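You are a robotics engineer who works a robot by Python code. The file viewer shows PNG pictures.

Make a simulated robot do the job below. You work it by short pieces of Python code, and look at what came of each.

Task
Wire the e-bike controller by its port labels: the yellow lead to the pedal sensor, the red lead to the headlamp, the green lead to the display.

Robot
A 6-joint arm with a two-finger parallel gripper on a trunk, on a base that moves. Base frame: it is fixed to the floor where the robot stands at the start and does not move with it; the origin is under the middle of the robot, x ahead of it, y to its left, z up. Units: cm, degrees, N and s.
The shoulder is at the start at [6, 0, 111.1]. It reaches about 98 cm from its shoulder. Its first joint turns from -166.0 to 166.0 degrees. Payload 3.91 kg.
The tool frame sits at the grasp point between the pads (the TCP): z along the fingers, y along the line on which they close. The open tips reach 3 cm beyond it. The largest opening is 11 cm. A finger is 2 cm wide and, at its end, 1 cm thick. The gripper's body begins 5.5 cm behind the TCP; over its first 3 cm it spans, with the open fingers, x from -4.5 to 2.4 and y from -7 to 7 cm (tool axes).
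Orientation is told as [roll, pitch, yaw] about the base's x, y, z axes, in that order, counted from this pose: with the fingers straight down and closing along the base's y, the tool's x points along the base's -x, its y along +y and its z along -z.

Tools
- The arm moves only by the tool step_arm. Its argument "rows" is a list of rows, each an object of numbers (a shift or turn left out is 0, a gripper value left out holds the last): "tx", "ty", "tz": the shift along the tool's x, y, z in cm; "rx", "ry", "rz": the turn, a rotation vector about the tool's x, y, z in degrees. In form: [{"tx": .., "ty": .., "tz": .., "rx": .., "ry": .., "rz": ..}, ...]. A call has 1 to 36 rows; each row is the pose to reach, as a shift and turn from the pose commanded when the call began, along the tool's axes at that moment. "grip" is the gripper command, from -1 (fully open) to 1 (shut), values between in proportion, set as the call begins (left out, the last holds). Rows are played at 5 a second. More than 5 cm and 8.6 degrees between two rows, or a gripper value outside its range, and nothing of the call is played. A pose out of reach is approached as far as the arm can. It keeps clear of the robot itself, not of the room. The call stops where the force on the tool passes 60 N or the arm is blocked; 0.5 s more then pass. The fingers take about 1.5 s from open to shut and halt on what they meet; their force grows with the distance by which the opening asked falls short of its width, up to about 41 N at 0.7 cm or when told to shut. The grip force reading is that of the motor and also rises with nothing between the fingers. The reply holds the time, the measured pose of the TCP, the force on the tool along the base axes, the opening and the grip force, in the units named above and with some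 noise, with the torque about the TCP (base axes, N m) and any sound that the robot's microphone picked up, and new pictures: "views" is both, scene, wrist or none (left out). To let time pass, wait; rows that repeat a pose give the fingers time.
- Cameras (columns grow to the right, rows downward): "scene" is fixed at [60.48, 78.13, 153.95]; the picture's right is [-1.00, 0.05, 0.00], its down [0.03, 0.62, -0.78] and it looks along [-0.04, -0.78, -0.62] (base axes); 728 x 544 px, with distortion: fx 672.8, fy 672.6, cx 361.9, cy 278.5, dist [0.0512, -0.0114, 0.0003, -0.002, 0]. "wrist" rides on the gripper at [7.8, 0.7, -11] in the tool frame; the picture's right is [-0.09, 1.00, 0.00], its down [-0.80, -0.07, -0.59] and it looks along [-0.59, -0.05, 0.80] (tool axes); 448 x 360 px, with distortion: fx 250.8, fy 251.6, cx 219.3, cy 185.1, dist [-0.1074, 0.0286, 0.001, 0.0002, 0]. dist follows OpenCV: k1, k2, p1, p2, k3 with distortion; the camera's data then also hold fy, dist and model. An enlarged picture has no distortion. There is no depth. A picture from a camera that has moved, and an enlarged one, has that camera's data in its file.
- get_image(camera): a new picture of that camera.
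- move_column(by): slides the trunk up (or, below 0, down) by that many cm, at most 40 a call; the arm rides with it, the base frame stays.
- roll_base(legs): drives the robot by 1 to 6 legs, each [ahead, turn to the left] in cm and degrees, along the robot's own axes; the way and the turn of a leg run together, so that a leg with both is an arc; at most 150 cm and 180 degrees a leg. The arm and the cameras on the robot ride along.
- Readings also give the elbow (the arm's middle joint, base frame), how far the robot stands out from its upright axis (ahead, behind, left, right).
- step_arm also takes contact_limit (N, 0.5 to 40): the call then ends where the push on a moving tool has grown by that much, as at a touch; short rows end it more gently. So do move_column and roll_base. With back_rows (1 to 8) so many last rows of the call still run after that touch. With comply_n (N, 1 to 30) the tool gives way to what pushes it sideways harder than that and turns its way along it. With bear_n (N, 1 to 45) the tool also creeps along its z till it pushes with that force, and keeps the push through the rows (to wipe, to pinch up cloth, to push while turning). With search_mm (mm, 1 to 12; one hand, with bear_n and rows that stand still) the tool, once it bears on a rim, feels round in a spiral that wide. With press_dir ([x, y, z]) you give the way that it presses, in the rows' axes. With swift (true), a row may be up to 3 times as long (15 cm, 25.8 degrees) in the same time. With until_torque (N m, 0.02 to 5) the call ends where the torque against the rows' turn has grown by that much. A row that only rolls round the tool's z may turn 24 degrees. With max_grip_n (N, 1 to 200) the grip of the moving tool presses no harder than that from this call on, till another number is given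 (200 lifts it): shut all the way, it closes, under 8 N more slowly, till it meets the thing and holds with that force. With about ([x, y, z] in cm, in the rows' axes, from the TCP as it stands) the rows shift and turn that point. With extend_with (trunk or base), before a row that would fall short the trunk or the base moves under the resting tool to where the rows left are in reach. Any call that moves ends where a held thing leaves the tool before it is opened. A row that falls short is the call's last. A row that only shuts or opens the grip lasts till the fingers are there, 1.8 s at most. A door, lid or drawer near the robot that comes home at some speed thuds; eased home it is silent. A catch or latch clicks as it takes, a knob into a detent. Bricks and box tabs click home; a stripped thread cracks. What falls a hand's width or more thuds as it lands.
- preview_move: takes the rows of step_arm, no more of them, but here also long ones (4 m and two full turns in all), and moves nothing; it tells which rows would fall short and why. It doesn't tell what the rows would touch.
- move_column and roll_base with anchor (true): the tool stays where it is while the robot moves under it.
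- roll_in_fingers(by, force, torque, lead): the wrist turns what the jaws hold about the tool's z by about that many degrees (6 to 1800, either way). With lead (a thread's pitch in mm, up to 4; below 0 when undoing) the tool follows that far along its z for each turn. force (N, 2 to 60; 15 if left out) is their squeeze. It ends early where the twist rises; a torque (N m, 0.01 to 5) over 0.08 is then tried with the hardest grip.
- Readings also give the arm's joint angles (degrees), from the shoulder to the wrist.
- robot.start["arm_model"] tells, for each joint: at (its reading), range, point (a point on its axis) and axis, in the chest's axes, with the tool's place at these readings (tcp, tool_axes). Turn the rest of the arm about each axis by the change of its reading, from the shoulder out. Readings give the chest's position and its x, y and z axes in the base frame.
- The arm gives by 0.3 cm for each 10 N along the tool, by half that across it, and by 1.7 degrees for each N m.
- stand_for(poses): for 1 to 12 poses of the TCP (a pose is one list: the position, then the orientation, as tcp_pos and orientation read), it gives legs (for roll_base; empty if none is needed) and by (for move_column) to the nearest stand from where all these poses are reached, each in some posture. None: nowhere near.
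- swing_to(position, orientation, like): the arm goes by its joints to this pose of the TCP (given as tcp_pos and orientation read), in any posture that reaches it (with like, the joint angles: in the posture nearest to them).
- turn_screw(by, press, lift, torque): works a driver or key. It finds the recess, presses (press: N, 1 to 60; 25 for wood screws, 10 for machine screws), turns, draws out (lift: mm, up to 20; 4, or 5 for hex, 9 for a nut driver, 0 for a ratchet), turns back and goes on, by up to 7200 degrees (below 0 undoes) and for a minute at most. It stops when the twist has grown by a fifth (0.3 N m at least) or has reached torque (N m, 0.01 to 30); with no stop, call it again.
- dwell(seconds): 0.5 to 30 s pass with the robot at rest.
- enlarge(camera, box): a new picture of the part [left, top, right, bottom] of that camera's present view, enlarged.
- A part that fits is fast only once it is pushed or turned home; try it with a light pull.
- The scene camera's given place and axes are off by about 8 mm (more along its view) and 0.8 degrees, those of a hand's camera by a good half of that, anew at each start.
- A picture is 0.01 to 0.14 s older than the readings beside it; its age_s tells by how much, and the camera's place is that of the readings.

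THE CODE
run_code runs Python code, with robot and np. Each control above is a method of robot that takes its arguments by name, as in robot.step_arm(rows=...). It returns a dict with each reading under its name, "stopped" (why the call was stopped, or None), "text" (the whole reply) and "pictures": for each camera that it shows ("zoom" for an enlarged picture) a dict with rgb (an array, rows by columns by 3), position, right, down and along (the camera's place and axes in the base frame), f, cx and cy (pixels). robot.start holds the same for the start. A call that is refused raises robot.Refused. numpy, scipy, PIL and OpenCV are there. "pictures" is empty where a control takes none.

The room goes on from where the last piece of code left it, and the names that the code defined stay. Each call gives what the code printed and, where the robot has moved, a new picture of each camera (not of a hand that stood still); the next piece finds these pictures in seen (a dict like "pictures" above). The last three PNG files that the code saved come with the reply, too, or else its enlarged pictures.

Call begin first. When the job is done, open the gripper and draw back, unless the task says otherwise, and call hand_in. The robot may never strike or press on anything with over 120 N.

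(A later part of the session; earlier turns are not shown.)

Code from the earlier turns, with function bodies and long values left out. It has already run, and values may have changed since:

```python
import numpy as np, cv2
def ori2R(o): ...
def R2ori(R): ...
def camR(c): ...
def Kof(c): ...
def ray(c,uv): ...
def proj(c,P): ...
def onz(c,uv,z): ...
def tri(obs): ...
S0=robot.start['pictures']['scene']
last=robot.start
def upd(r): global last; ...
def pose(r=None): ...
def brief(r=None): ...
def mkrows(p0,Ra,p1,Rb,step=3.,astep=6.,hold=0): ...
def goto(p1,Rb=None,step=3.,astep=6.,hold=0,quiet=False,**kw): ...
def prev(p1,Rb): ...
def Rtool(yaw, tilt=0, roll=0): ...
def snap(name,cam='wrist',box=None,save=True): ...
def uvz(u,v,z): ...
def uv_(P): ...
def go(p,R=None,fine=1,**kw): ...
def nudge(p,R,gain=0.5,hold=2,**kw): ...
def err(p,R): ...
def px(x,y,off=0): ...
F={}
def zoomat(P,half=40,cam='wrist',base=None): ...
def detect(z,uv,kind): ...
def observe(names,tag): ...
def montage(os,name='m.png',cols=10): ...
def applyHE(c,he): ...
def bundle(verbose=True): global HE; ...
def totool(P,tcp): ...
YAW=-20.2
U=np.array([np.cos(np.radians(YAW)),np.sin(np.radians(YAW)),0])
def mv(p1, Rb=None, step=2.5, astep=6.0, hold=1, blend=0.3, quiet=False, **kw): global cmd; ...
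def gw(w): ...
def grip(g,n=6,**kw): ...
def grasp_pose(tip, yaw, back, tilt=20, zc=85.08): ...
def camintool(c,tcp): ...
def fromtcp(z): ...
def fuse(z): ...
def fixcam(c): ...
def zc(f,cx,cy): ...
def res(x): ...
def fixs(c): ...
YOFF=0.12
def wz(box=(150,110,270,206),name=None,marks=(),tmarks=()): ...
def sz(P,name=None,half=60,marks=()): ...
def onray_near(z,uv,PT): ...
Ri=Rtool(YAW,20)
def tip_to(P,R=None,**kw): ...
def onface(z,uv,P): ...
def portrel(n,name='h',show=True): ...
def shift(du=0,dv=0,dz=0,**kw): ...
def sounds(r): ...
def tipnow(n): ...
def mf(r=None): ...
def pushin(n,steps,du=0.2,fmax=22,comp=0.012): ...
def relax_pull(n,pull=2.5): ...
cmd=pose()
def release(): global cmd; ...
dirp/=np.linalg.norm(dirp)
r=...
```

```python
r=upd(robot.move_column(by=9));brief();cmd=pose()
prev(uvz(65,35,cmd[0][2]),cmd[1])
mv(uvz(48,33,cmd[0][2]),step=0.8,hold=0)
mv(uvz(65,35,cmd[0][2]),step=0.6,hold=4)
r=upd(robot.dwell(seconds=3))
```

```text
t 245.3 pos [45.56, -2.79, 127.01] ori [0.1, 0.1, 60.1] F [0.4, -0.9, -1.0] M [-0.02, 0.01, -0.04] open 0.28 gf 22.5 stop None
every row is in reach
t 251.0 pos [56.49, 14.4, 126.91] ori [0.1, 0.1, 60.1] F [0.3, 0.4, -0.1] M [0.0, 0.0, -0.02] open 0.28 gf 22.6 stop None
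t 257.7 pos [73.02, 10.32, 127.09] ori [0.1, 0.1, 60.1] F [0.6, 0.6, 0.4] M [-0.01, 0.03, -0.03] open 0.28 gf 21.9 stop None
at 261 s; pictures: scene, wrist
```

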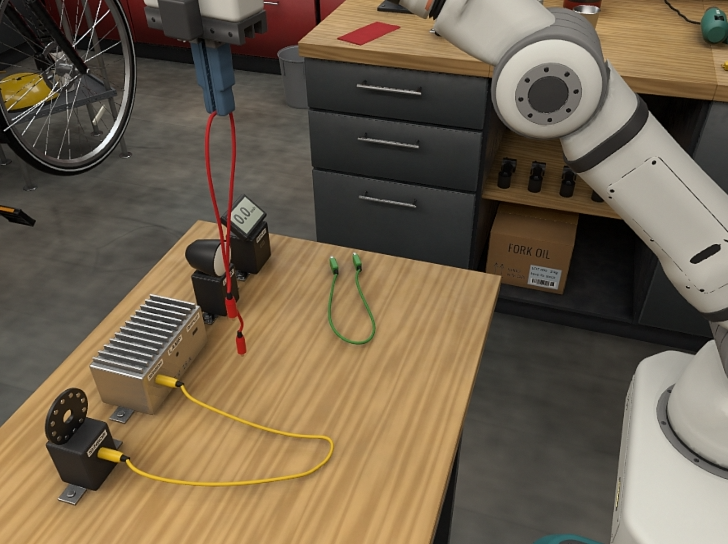

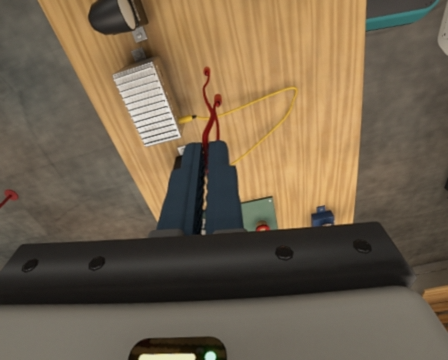

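```python
mv(uvz(63,36,124),step=0.7,hold=0)
mv(uvz(56,34,119),step=0.7,hold=0)
mv(uvz(48,30,111),step=0.8,hold=3)
```

```text
t 265.9 pos [71.7, 12.13, 124.03] ori [0.1, 0.1, 60.1] F [0.9, -0.6, -0.5] M [-0.01, 0.03, 0.02] open 0.28 gf 22.7 stop None
t 268.9 pos [64.15, 12.46, 119.03] ori [0.0, 0.1, 60.1] F [0.0, -0.3, -1.2] M [0.02, 0.0, 0.01] open 0.28 gf 22.7 stop None
t 272.7 pos [55.46, 11.49, 110.83] ori [0.1, 0.1, 60.1] F [0.7, 0.0, 0.4] M [0.01, 0.0, -0.03] open 0.28 gf 22.8 stop None
at 273 s; pictures: scene, wrist
```

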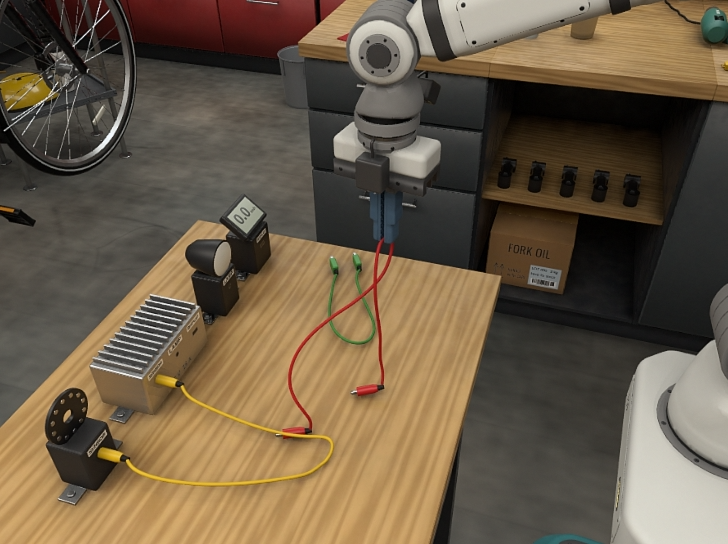

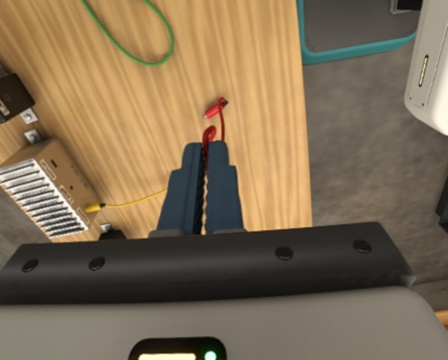

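```python
mv(uvz(43,20,106),step=0.8,hold=3,contact_limit=3)
```

```text
t 279.8 pos [47.31, 3.99, 106.02] ori [0.1, 0.1, 60.1] F [0.4, 0.1, -0.1] M [-0.02, -0.02, 0.0] open 0.28 gf 22.2 stop None
at 280 s; pictures: scene, wrist
```

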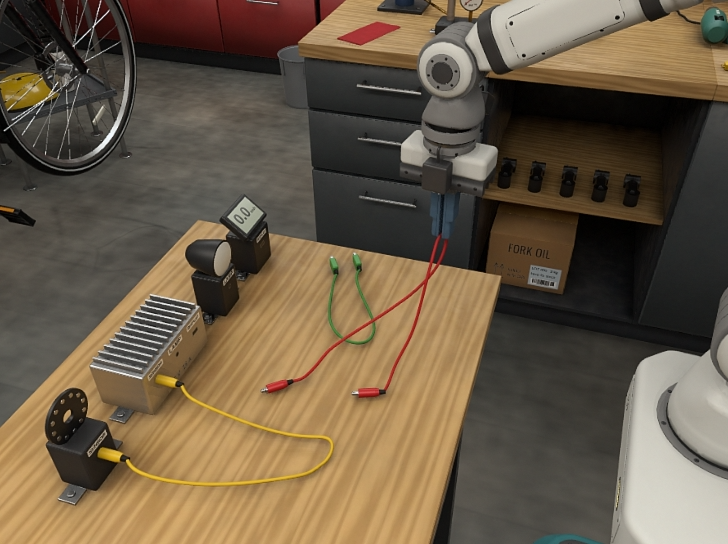

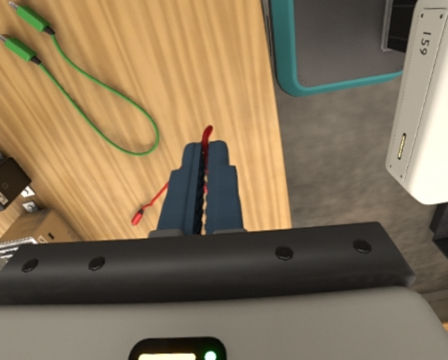

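```python
mv(uvz(42,14.5,97),step=0.9,hold=0)
mv(uvz(42,13,88.4),step=0.8,hold=2,contact_limit=4)
grip(gw(3),5,max_grip_n=200)
mv(cmd[0]+[0,0,10],step=1.5)
r=upd(robot.move_column(by=-9,anchor=True));brief();cmd=pose()
mv(uvz(54,36,102),Rtool(YAW,-10),hold=3,grip=gw(9))
```

```text
t 282.9 pos [44.76, -0.9, 96.97] ori [0.1, 0.1, 60.1] F [0.1, 0.1, 0.7] M [0.02, -0.03, -0.01] open 0.28 gf 21.7 stop None
t 287.3 pos [43.78, -2.29, 88.89] ori [0.0, 0.1, 60.1] F [-0.3, -0.2, 1.6] M [0.01, 0.0, 0.01] open 0.28 gf 22.4 stop stopped in row 12: the force on the tool changed by as much as was asked; the commanded pose now lies on the row's line, as far along as the tool got
t 288.9 pos [43.79, -2.28, 88.87] ori [0.0, 0.1, 60.1] F [0.7, -0.3, -0.5] M [0.01, -0.01, -0.01] open 3.02 gf 0.1 stop None
t 290.9 pos [43.73, -2.38, 98.79] ori [0.0, 0.1, 60.1] F [-0.3, 0.6, 0.2] M [0.0, 0.03, 0.01] open 3.02 gf 0.1 stop None
t 293.1 pos [43.74, -2.37, 98.84] ori [0.0, 0.1, 60.1] F [-0.2, 0.0, 0.3] M [-0.01, -0.03, 0.0] open 3.02 gf 0.0 stop None
t 296.6 pos [63.03, 15.11, 101.93] ori [-0.2, 10.1, -20.3] F [-0.5, 0.0, 0.3] M [0.01, 0.0, 0.0] open 8.98 gf 0.0 stop None
at 297 s; pictures: scene, wrist
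```

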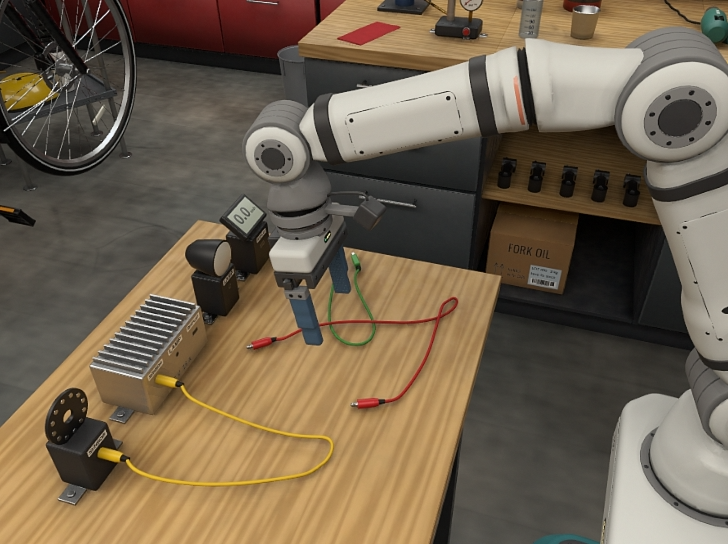

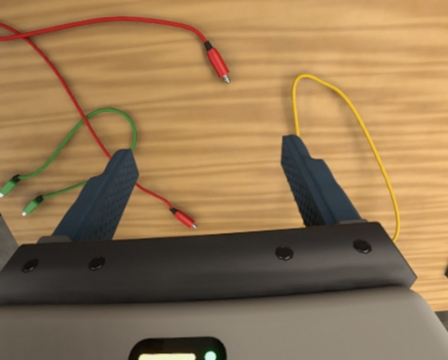

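```python
gA=onz(fixs(S0),(261,343),85.8);gB=onz(fixs(S0),(368,403),85.8);print(uv_(gA),uv_(gB))
def look(g,yaw,tilt=0,h=9,back=1.5,half=45):
    R=Rtool(yaw,tilt);d=np.array([np.cos(np.radians(yaw)),np.sin(np.radians(yaw)),0])
    mv(np.array([g[0],g[1],85+h+3])-d*back,R,hold=3,grip=gw(6))
    upd(robot.dwell(seconds=0.5))
    base=fixcam(robot.get_image(camera='wrist')['pictures']['wrist']);u,v=proj(base,g)[0]
    zA=wz((u-half,max(0,v-half*0.8),u+half,max(0,v-half*0.8)+half*1.6),'h')
    zS=sz(g,'s')
    return zA,zS
zA,zS=look(gA,-35,-5,h=9,back=3)
```

```text
[66.75 31.04 85.8 ] [48.27 37.45 85.8 ]
t 298.3 pos [71.03, 7.83, 96.94] ori [0.0, 5.1, -34.7] F [0.9, 0.2, -0.1] M [0.0, 0.03, 0.04] open 6.01 gf 0.1 stop None
at 299 s; pictures: scene, wrist, h.png, s.png
```

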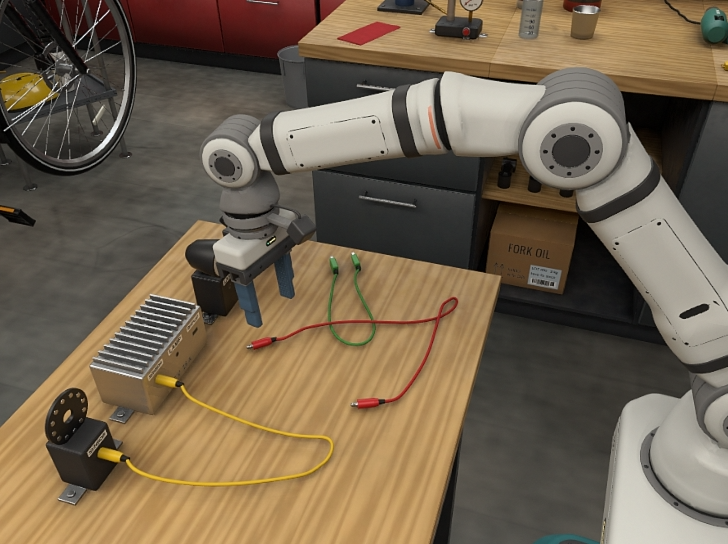

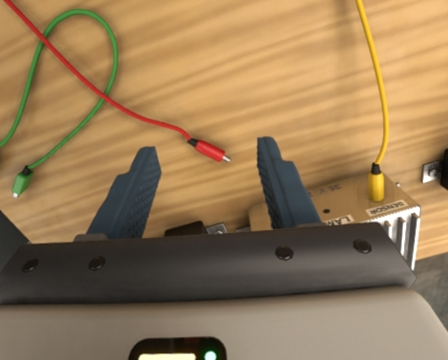

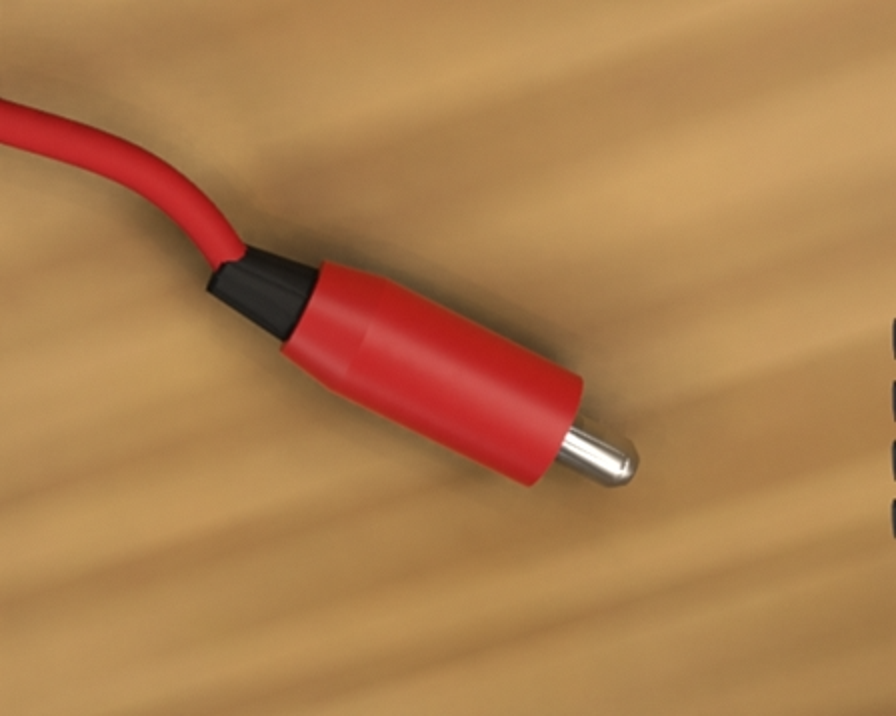

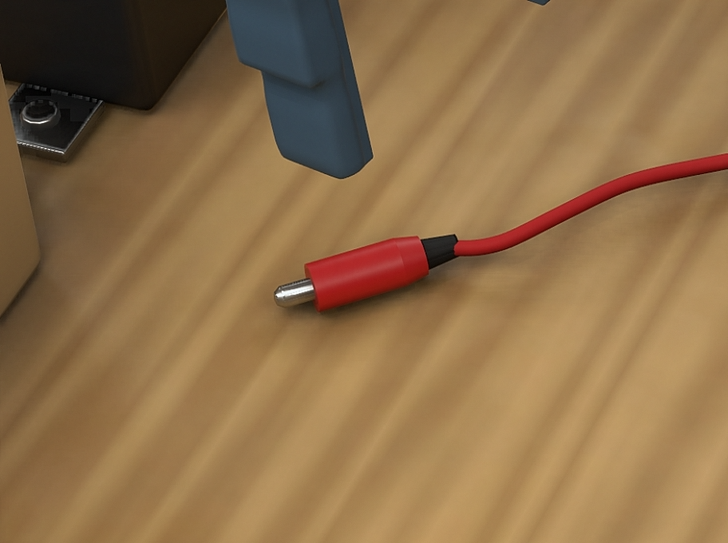

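```python
def plugpose(zA,zS,tw,ts,bw,bs):
    t,e1=tri([(zA,px(*tw)),(zS,ts)]);b,e2=tri([(zA,px(*bw)),(zS,bs)]);d=t-b
    yaw=np.degrees(np.arctan2(d[1],d[0]));print('tip',t,uv_(t),e1,'boot',b,e2,'yaw',yaw,'len',np.linalg.norm(d));return t,b,yaw
tA,bA,yA=plugpose(zA,zS,(637,473),(274,299),(217,273),(456,246))
zz=85.75
T_=onz(zA,px(637,473),zz)
print([np.linalg.norm(onz(zA,px(*q),zz)-T_).round(2) for q in [(555,432),(360,333),(302,306),(217,273)]],np.linalg.norm(onz(zA,px(583,378),zz)-onz(zA,px(528,487),zz)))
d=T_-onz(zA,px(217,273),zz);print(np.degrees(np.arctan2(d[1],d[0])),T_)
gp,gR=grasp_pose(tA,yA,1.0+2.4,zc=85.15)
mv(gp+[0,0,6]-U*1.0,gR,grip=gw(3.6))
mv(gp+[0,0,1.8],gR,step=0.8,hold=3,contact_limit=4)
z=wz((140,90,280,202),'h',marks=[tA,bA],tmarks=[(1,YOFF+1.8,3),(1,YOFF-1.8,3)])
```

```text
tip [75.51  6.73 85.62] [68.54 32.38 85.62] [0.04 0.04] boot [71.27  4.81 85.36] [0.04 0.04] yaw 24.335614572966975 len 4.655570884958249
[np.float64(0.95), np.float64(3.14), np.float64(3.77), np.float64(4.64)] 1.3156184707901166
22.92140799436992 [75.5   6.75 85.75]
t 301.4 pos [71.59, 5.5, 94.41] ori [-0.2, -19.7, 24.3] F [0.1, 0.0, 0.6] M [0.0, 0.01, -0.01] open 3.6 gf 0.0 stop None
t 303.9 pos [72.08, 5.29, 90.01] ori [0.0, -19.9, 24.1] F [-0.7, 0.8, 0.1] M [0.03, -0.04, 0.01] open 3.6 gf 0.0 stop None
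at 304 s; pictures: scene, wrist, h.png
```

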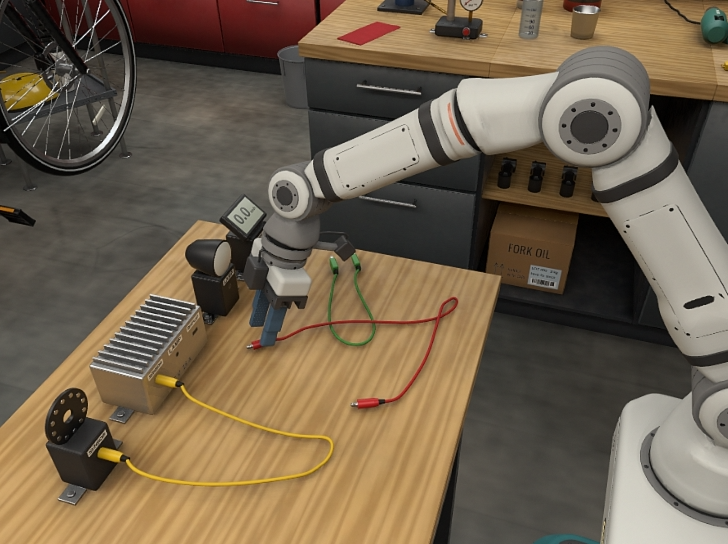

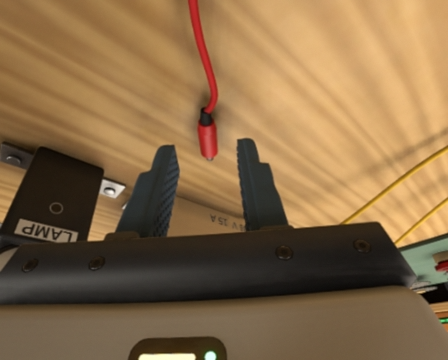

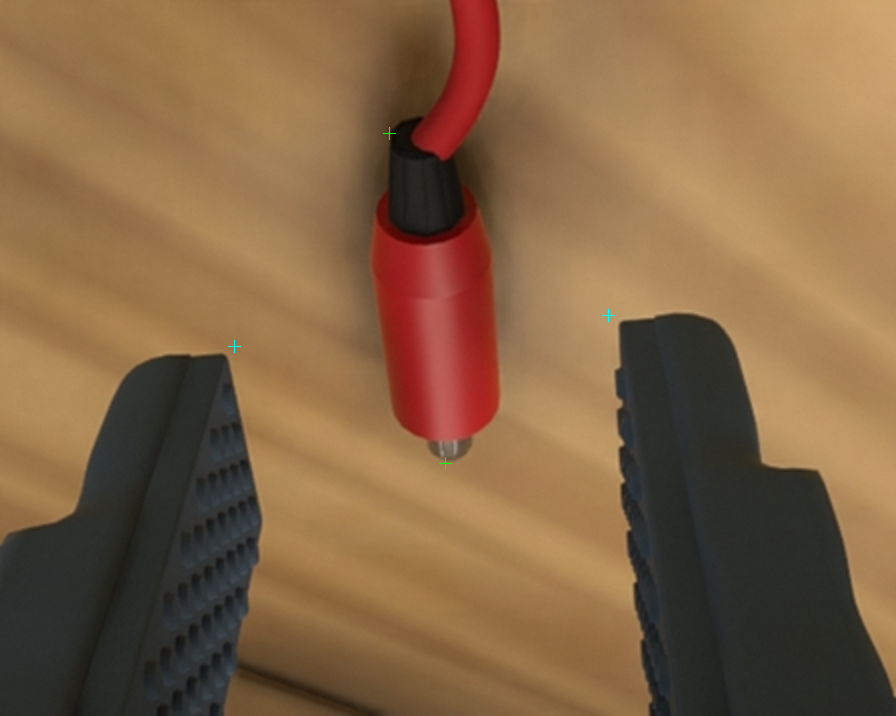

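```python
def dirv(y): return np.array([np.cos(np.radians(y)),np.sin(np.radians(y)),0])
tA=onz(zA,px(637,473),85.66);bA=onz(zA,px(217,273),85.66)
print(tA,bA,onz(z,px(449,440),85.66),onz(z,px(418,139),85.66))
yA=22.6
gp,gR=grasp_pose(tA,yA,0.97+2.35,zc=85.12)
r=mv(gp,gR,step=0.3,hold=2,contact_limit=5)
if not r['stopped']:
    grip(1,8)
    z=wz();tcp_g=z['tcp'];tipT0=totool(tA-0.25*dirv(yA),tcp_g);print(tipT0)
    mv(cmd[0]+[0,0,1.5],step=0.7)
    mv(cmd[0]+[0,0,3]-U*1.0,Rtool(0,20),step=1,hold=3)
    upd(robot.dwell(seconds=0.5))
    z=wz((172,145,247,205),'h2',tmarks=[tipT0])
    p_,R_=z['tcp'];tw=p_+R_@tipT0;ax=R_@gR.T@dirv(yA)
    zS=sz(tw-2*U,'s',marks=[tw,tw-4.4*ax])
```

```text
[75.54  6.72 85.66] [71.25  4.91 85.66] [75.05  6.63 85.66] [71.01  5.02 85.66]
t 306.2 pos [72.4, 5.14, 88.14] ori [0.0, -19.9, 22.6] F [-0.2, -0.4, 0.3] M [-0.03, -0.01, 0.03] open 3.6 gf 0.0 stop None
t 308.4 pos [72.42, 5.14, 88.11] ori [0.0, -19.9, 22.6] F [0.4, 0.8, 0.4] M [-0.01, 0.0, -0.03] open 1.11 gf 40.5 stop None
[-2.18  0.27  3.46]
t 309.4 pos [72.56, 5.3, 89.87] ori [0.0, -19.9, 22.6] F [-0.5, -1.0, -0.5] M [0.01, 0.0, 0.02] open 1.11 gf 40.8 stop None
t 310.9 pos [71.52, 5.62, 92.84] ori [0.0, -20.1, -0.1] F [0.0, 0.4, -0.3] M [-0.02, -0.02, 0.01] open 1.11 gf 40.7 stop None
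at 311 s; pictures: scene, wrist, h2.png, s.png
```

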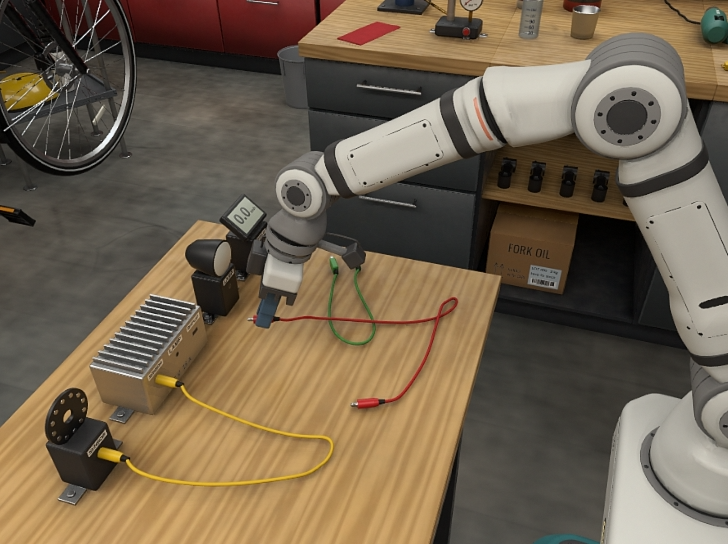

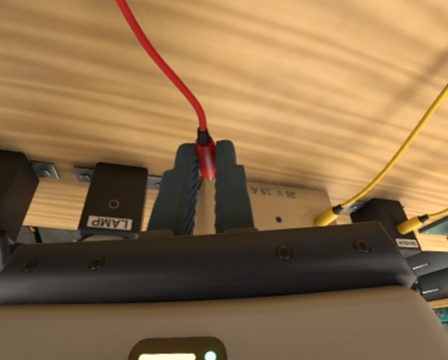

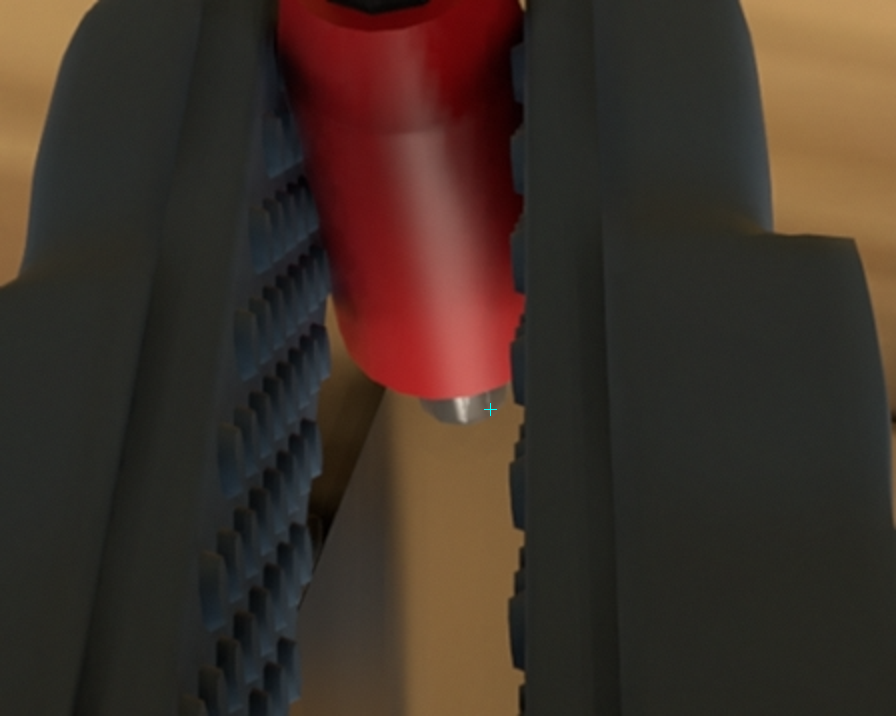

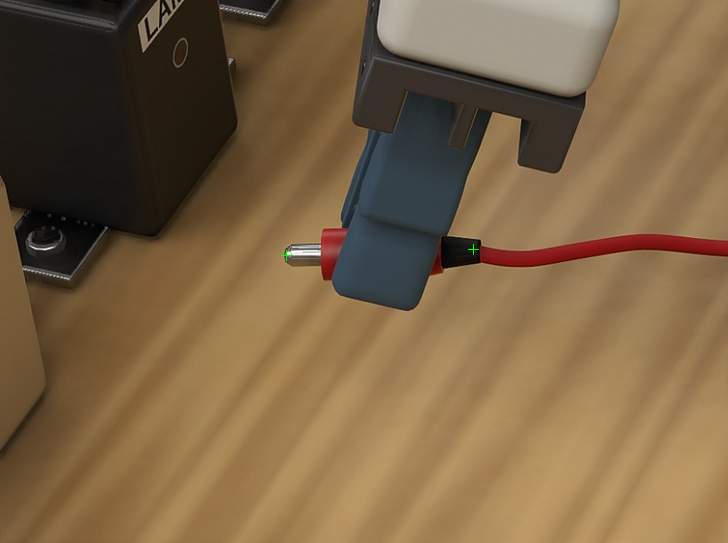

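```python
P,e=tri([(z,px(463,388)),(zS,(293,255))]);cT=totool(P,z['tcp']);print(cT,e,tipT0)
axT=Ri.T@U
tipT=onray_near(z,px(463,388),(cT+tipT0)/2)+0.2*axT;print(tipT)
tip_to(F['dL']-3*U,step=1.5)
tip_to(F['dL']-1.2*U,step=0.6,hold=3,contact_limit=5)
e,z=portrel('dL','h0')
shift(-e[0]-0.5,-e[1]*0.6,-e[2]*0.6,contact_limit=4)
e,z=portrel('dL','h1')
zS=sz(F['dL']-1.5*U,'s',marks=[F['dL'],z['tcp'][0]+z['tcp'][1]@tipT])
```

```text
[-2.02  0.14  3.5 ] [0.03 0.03] [-2.18  0.27  3.46]
[-2.24  0.12  3.57]
t 312.9 pos [72.45, -1.03, 92.18] ori [-0.1, -20.2, -20.0] F [0.6, 0.3, 0.4] M [-0.01, 0.03, 0.07] open 1.11 gf 41.0 stop None
t 314.4 pos [74.3, -1.53, 92.0] ori [0.4, -20.0, -20.1] F [-0.4, -0.6, -0.8] M [0.03, -0.02, 0.02] open 1.11 gf 40.8 stop None
NOT seen [0. 0. 0.] tip-port [-1.02  0.03 -0.09] ori [  0.35 -20.01 -20.13]
t 315.9 pos [74.62, -1.81, 91.92] ori [0.4, -20.0, -20.1] F [-0.5, -0.7, -0.9] M [-0.01, 0.01, 0.0] open 1.11 gf 41.5 stop None
NOT seen [0. 0. 0.] tip-port [-0.63 -0.1  -0.15] ori [  0.29 -19.96 -20.08]
at 316 s; pictures: scene, wrist, h0.png, h1.png, s.png
```

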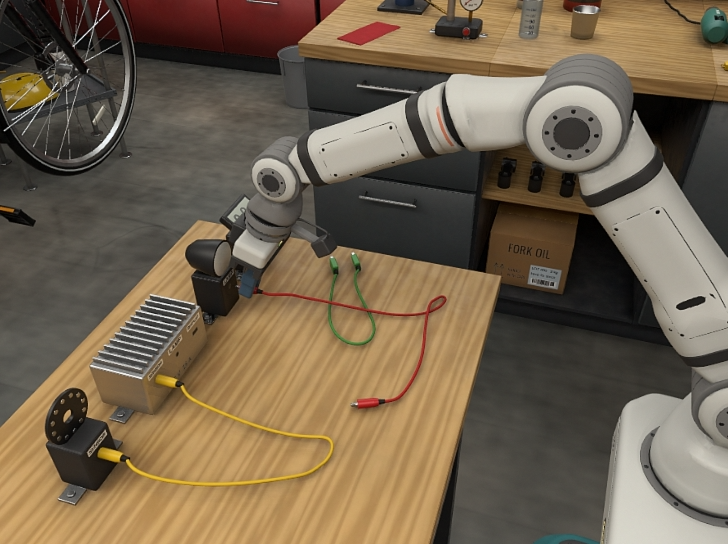

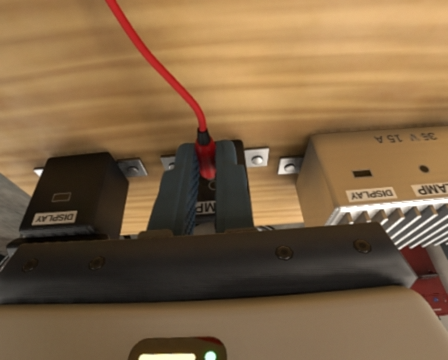

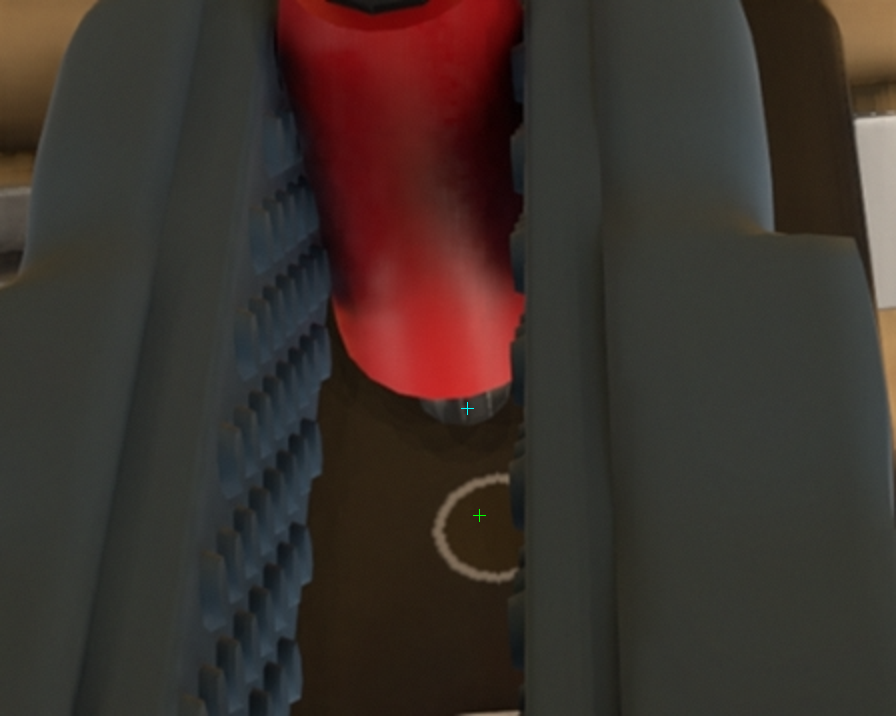

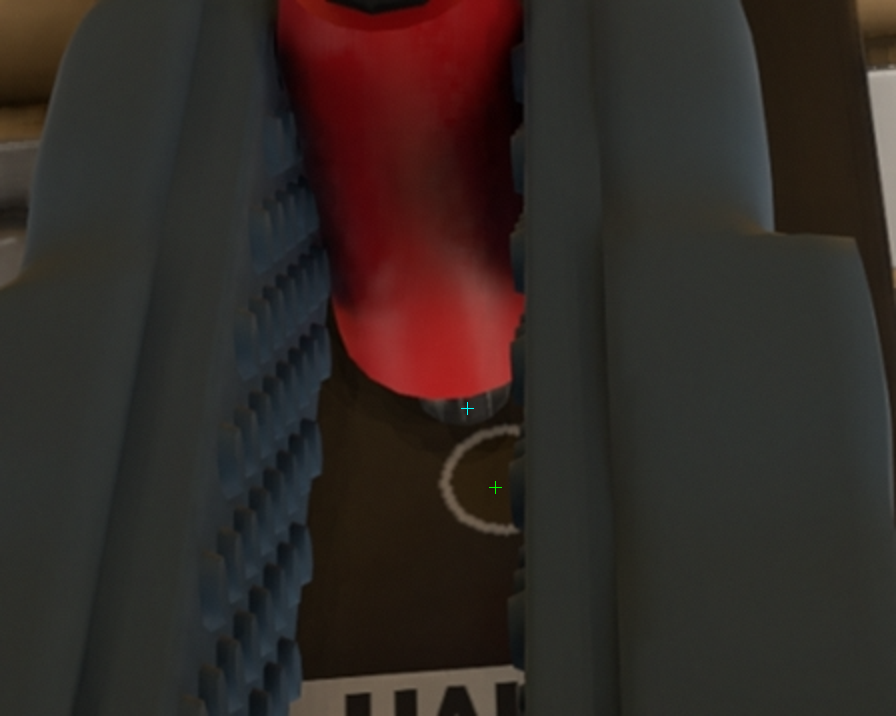

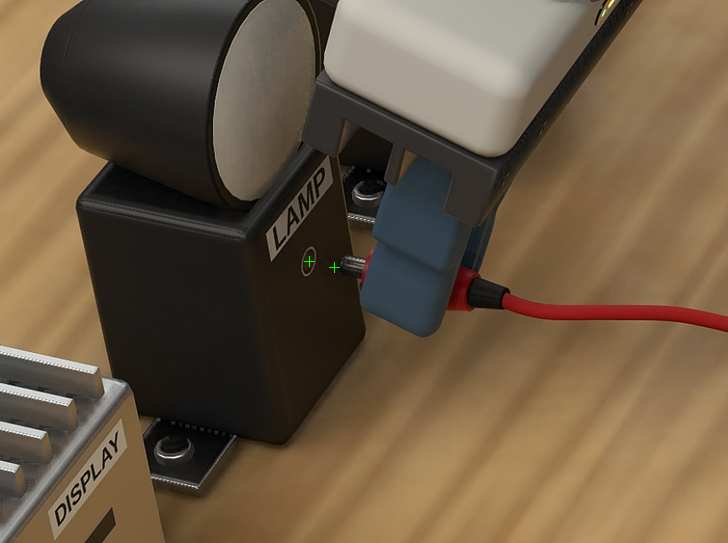

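```python
shift(0.25,0.13,0.08,contact_limit=4)
e,z=portrel('dL','h0')
r=shift(0.9,0,0,step=0.1,contact_limit=6);print(mf(),sounds(r))
e,z=portrel('dL','h1')
```

```text
t 317.2 pos [74.88, -1.65, 92.11] ori [0.4, -20.0, -20.1] F [0.8, 0.2, -1.3] M [0.03, -0.02, 0.02] open 1.11 gf 40.9 stop None
NOT seen [0. 0. 0.] tip-port [-0.35  0.21 -0.03] ori [  0.33 -19.97 -20.1 ]
t 320.5 pos [75.55, -2.02, 92.14] ori [0.2, -19.5, -20.2] F [0.3, 0.7, -1.1] M [-0.01, 0.0, 0.02] open 1.11 gf 41.0 stop stopped in row 11: the force on the tool changed by as much as was asked; the commanded pose now lies on the row's line, as far along as the tool got
[ 0.04  0.76 -1.1 ] []
NOT seen [0. 0. 0.] tip-port [0.25 0.02 0.04] ori [  0.17 -19.32 -20.21]
at 321 s; pictures: scene, wrist, h0.png, h1.png
```

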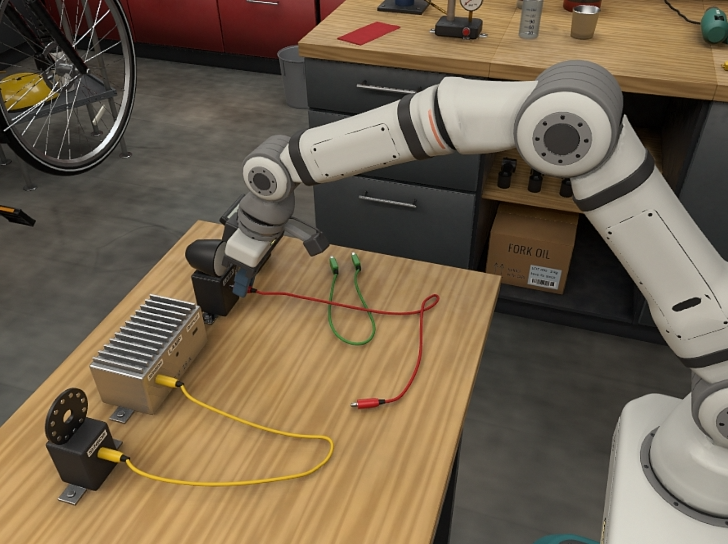

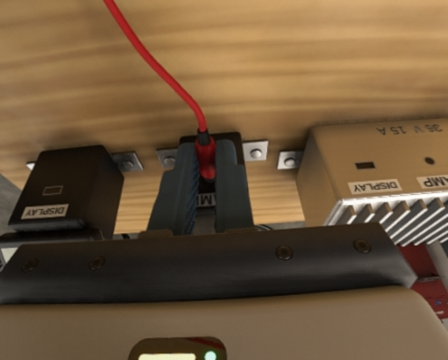

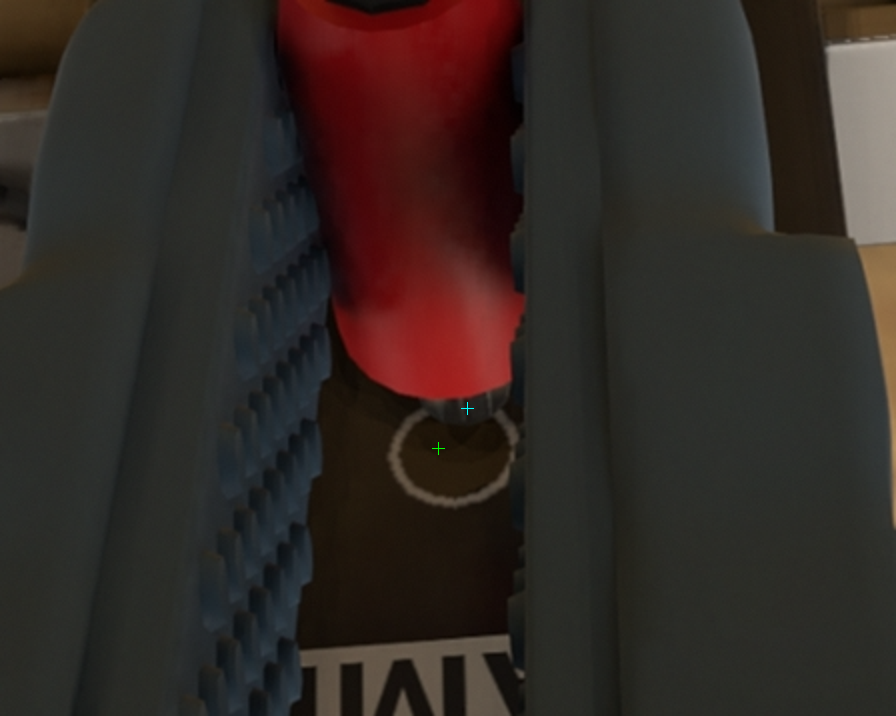

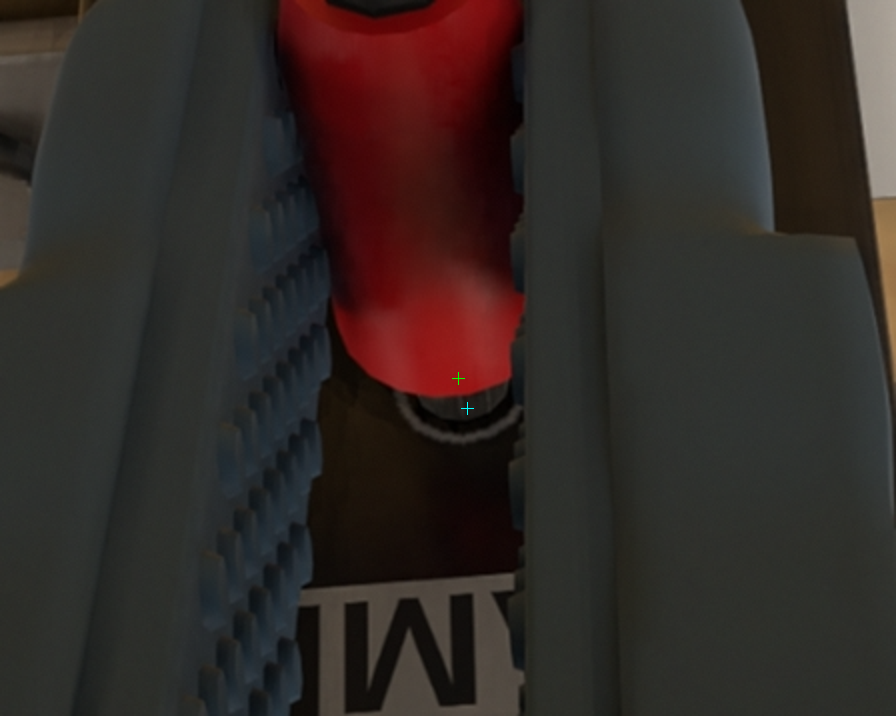

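```python
pushin('dL',9,fmax=17)
e,z=portrel('dL','h1')
```

```text
tip [ 0.26 -0.01  0.  ] F [-2.53  1.2  -0.51] M [0.03, 0.07, 0.02] []
tip [ 0.54  0.06 -0.03] F [-4.94 -1.47 -0.49] M [0.01, 0.11, -0.06] []
tip [ 0.66  0.01 -0.11] F [-7.63 -2.04 -0.31] M [0.03, 0.24, -0.06] []
tip [ 0.76  0.13 -0.15] F [-10.21  -0.46  -1.19] M [0.09, 0.29, -0.04] []
tip [ 0.92  0.02 -0.15] F [-8.8   0.74 -0.46] M [0.12, 0.21, 0.02] ['heard: snap']
tip [ 1.2   0.03 -0.08] F [-9.64  1.56 -1.98] M [0.14, 0.28, 0.04] []
tip [ 1.2   0.03 -0.08] F [-13.93  -1.14  -0.66] M [0.07, 0.32, -0.02] []
tip [ 1.2   0.04 -0.09] F [-20.17  -0.44  -0.2 ] M [0.12, 0.42, -0.01] []
NOT seen [0. 0. 0.] tip-port [ 1.19  0.01 -0.05] ori [  0.22 -18.45 -20.29]
at 331 s; pictures: scene, wrist, h1.png
```

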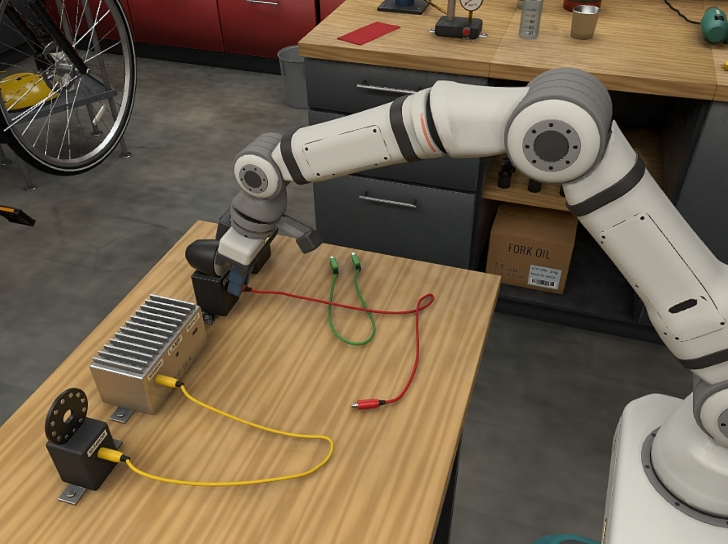

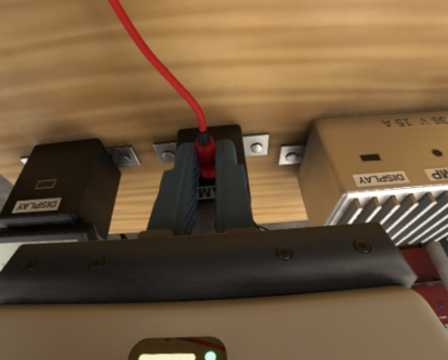

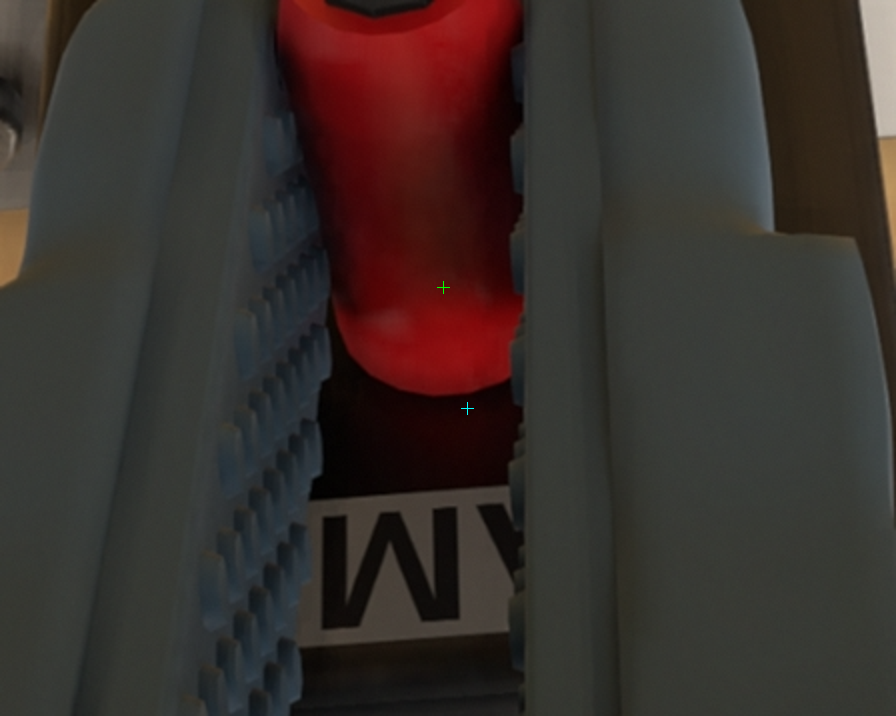

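```python
relax_pull('dL',pull=1.5)
release()
gB=onz(fixs(S0),(368,403),85.66)
zA,zS=look(gB,-60,-5,h=9,back=3)
s_=sz(F['dL']-2*U,'s2')
```

```text
tip [ 1.2   0.03 -0.09] F [-17.85   0.13   0.8 ] []
tip [ 1.2   0.04 -0.08] F [-12.8   -0.99  -0.46] []
tip [ 1.21  0.04 -0.08] F [-9.79 -0.19 -0.68] []
tip [ 1.2   0.04 -0.08] F [-5.87  1.5  -0.44] []
tip [ 1.2   0.03 -0.08] F [-1.8  -0.06  0.13] []
tip [ 1.2   0.03 -0.08] F [-0.52  0.27  0.41] []
tip [ 1.21  0.04 -0.07] F [ 2.54 -1.3   0.29] []
[-0.43 -0.48  0.76]
t 339.9 pos [76.28, -2.26, 92.13] ori [0.2, -19.7, -20.2] F [0.1, -0.2, 0.5] M [-0.03, 0.01, 0.0] open 3.21 gf 0.0 stop None
[]
t 341.7 pos [75.31, -2.13, 95.57] ori [0.2, -19.7, -20.2] F [-0.5, -0.8, 0.3] M [0.03, 0.03, 0.01] open 3.21 gf 0.1 stop None
t 342.9 pos [71.63, -0.61, 99.48] ori [0.2, -19.7, -20.2] F [-0.3, -0.3, 0.1] M [0.0, -0.02, -0.01] open 3.21 gf 0.0 stop None
t 345.8 pos [56.69, 21.11, 96.96] ori [0.0, 4.8, -59.9] F [0.7, -0.3, 0.6] M [-0.03, -0.02, 0.01] open 5.97 gf 0.1 stop None
at 346 s; pictures: scene, wrist, h.png, s.png, s2.png
```

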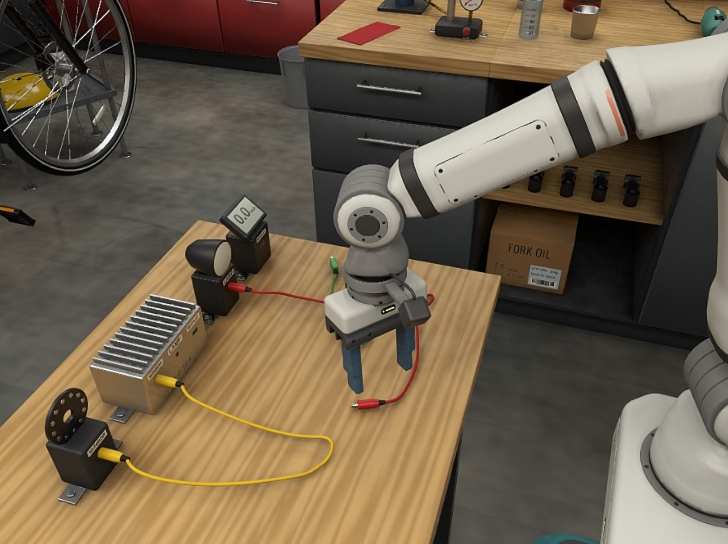

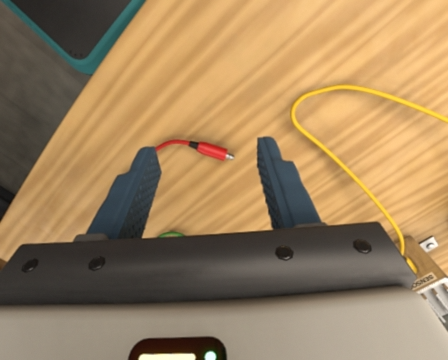

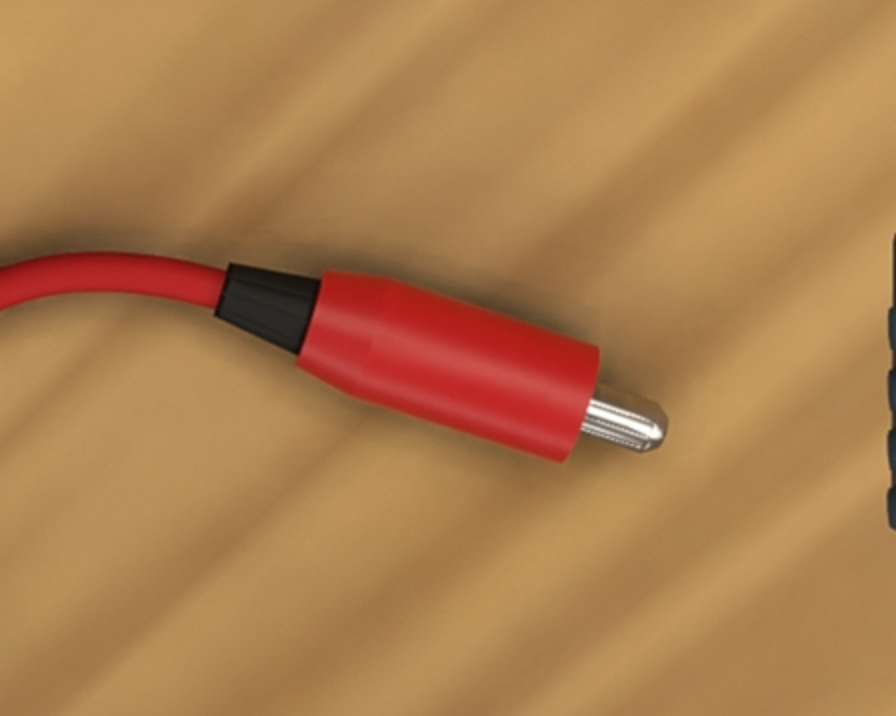

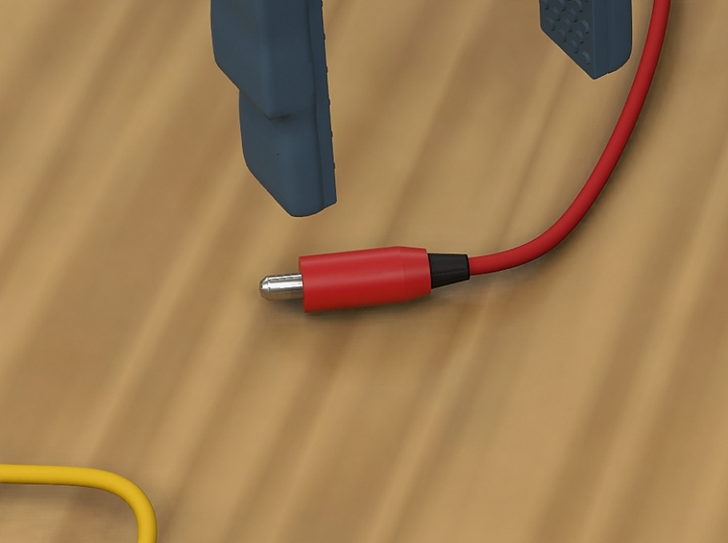

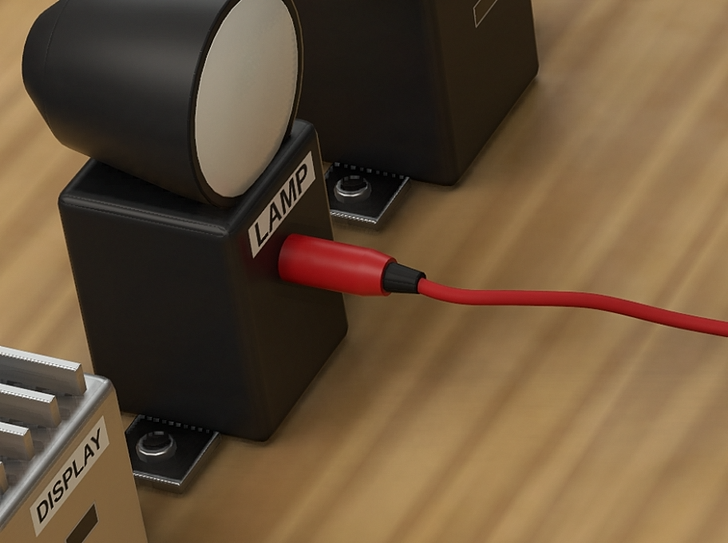

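```python
t_,b_,y_=plugpose(zA,zS,(667,434),(259,288),(224,290),(468,267))
tB=onz(zA,px(667,434),85.66);bB=onz(zA,px(224,290),85.66);d=tB-bB;yB=np.degrees(np.arctan2(d[1],d[0]));print(tB,yB,np.linalg.norm(d))
gp,gR=grasp_pose(tB,yB,0.97+2.35,zc=85.15)
mv(gp+[0,0,6],gR,grip=gw(3.6))
mv(gp+[0,0,1.8],gR,step=0.8,hold=3,contact_limit=4)
z=wz((140,90,280,202),'h',marks=[tB,bB],tmarks=[(1,YOFF+1.8,3),(1,YOFF-1.8,3)]);print(last['joint angles'])
```

```text
tip [60.56 18.51 85.46] [50.45 38.28 85.46] [0.02 0.02] boot [55.93 17.93 85.23] [0.02 0.02] yaw 7.032737525333619 len 4.672464266562484
[60.53 18.57 85.66] 5.666981080559892 4.634875190881137
t 349.2 pos [56.97, 18.16, 94.17] ori [-0.1, -19.7, 5.7] F [0.1, -0.6, -1.1] M [-0.03, -0.01, 0.02] open 3.62 gf 0.0 stop None
t 351.6 pos [57.19, 18.22, 90.12] ori [0.0, -19.7, 5.6] F [-0.4, -1.3, 1.1] M [0.0, 0.0, -0.02] open 3.62 gf 0.0 stop None
[-13.2, 7.1, 0.0, 127.0, 11.3, 27.4, -24.8]
at 352 s; pictures: scene, wrist, h.png
```

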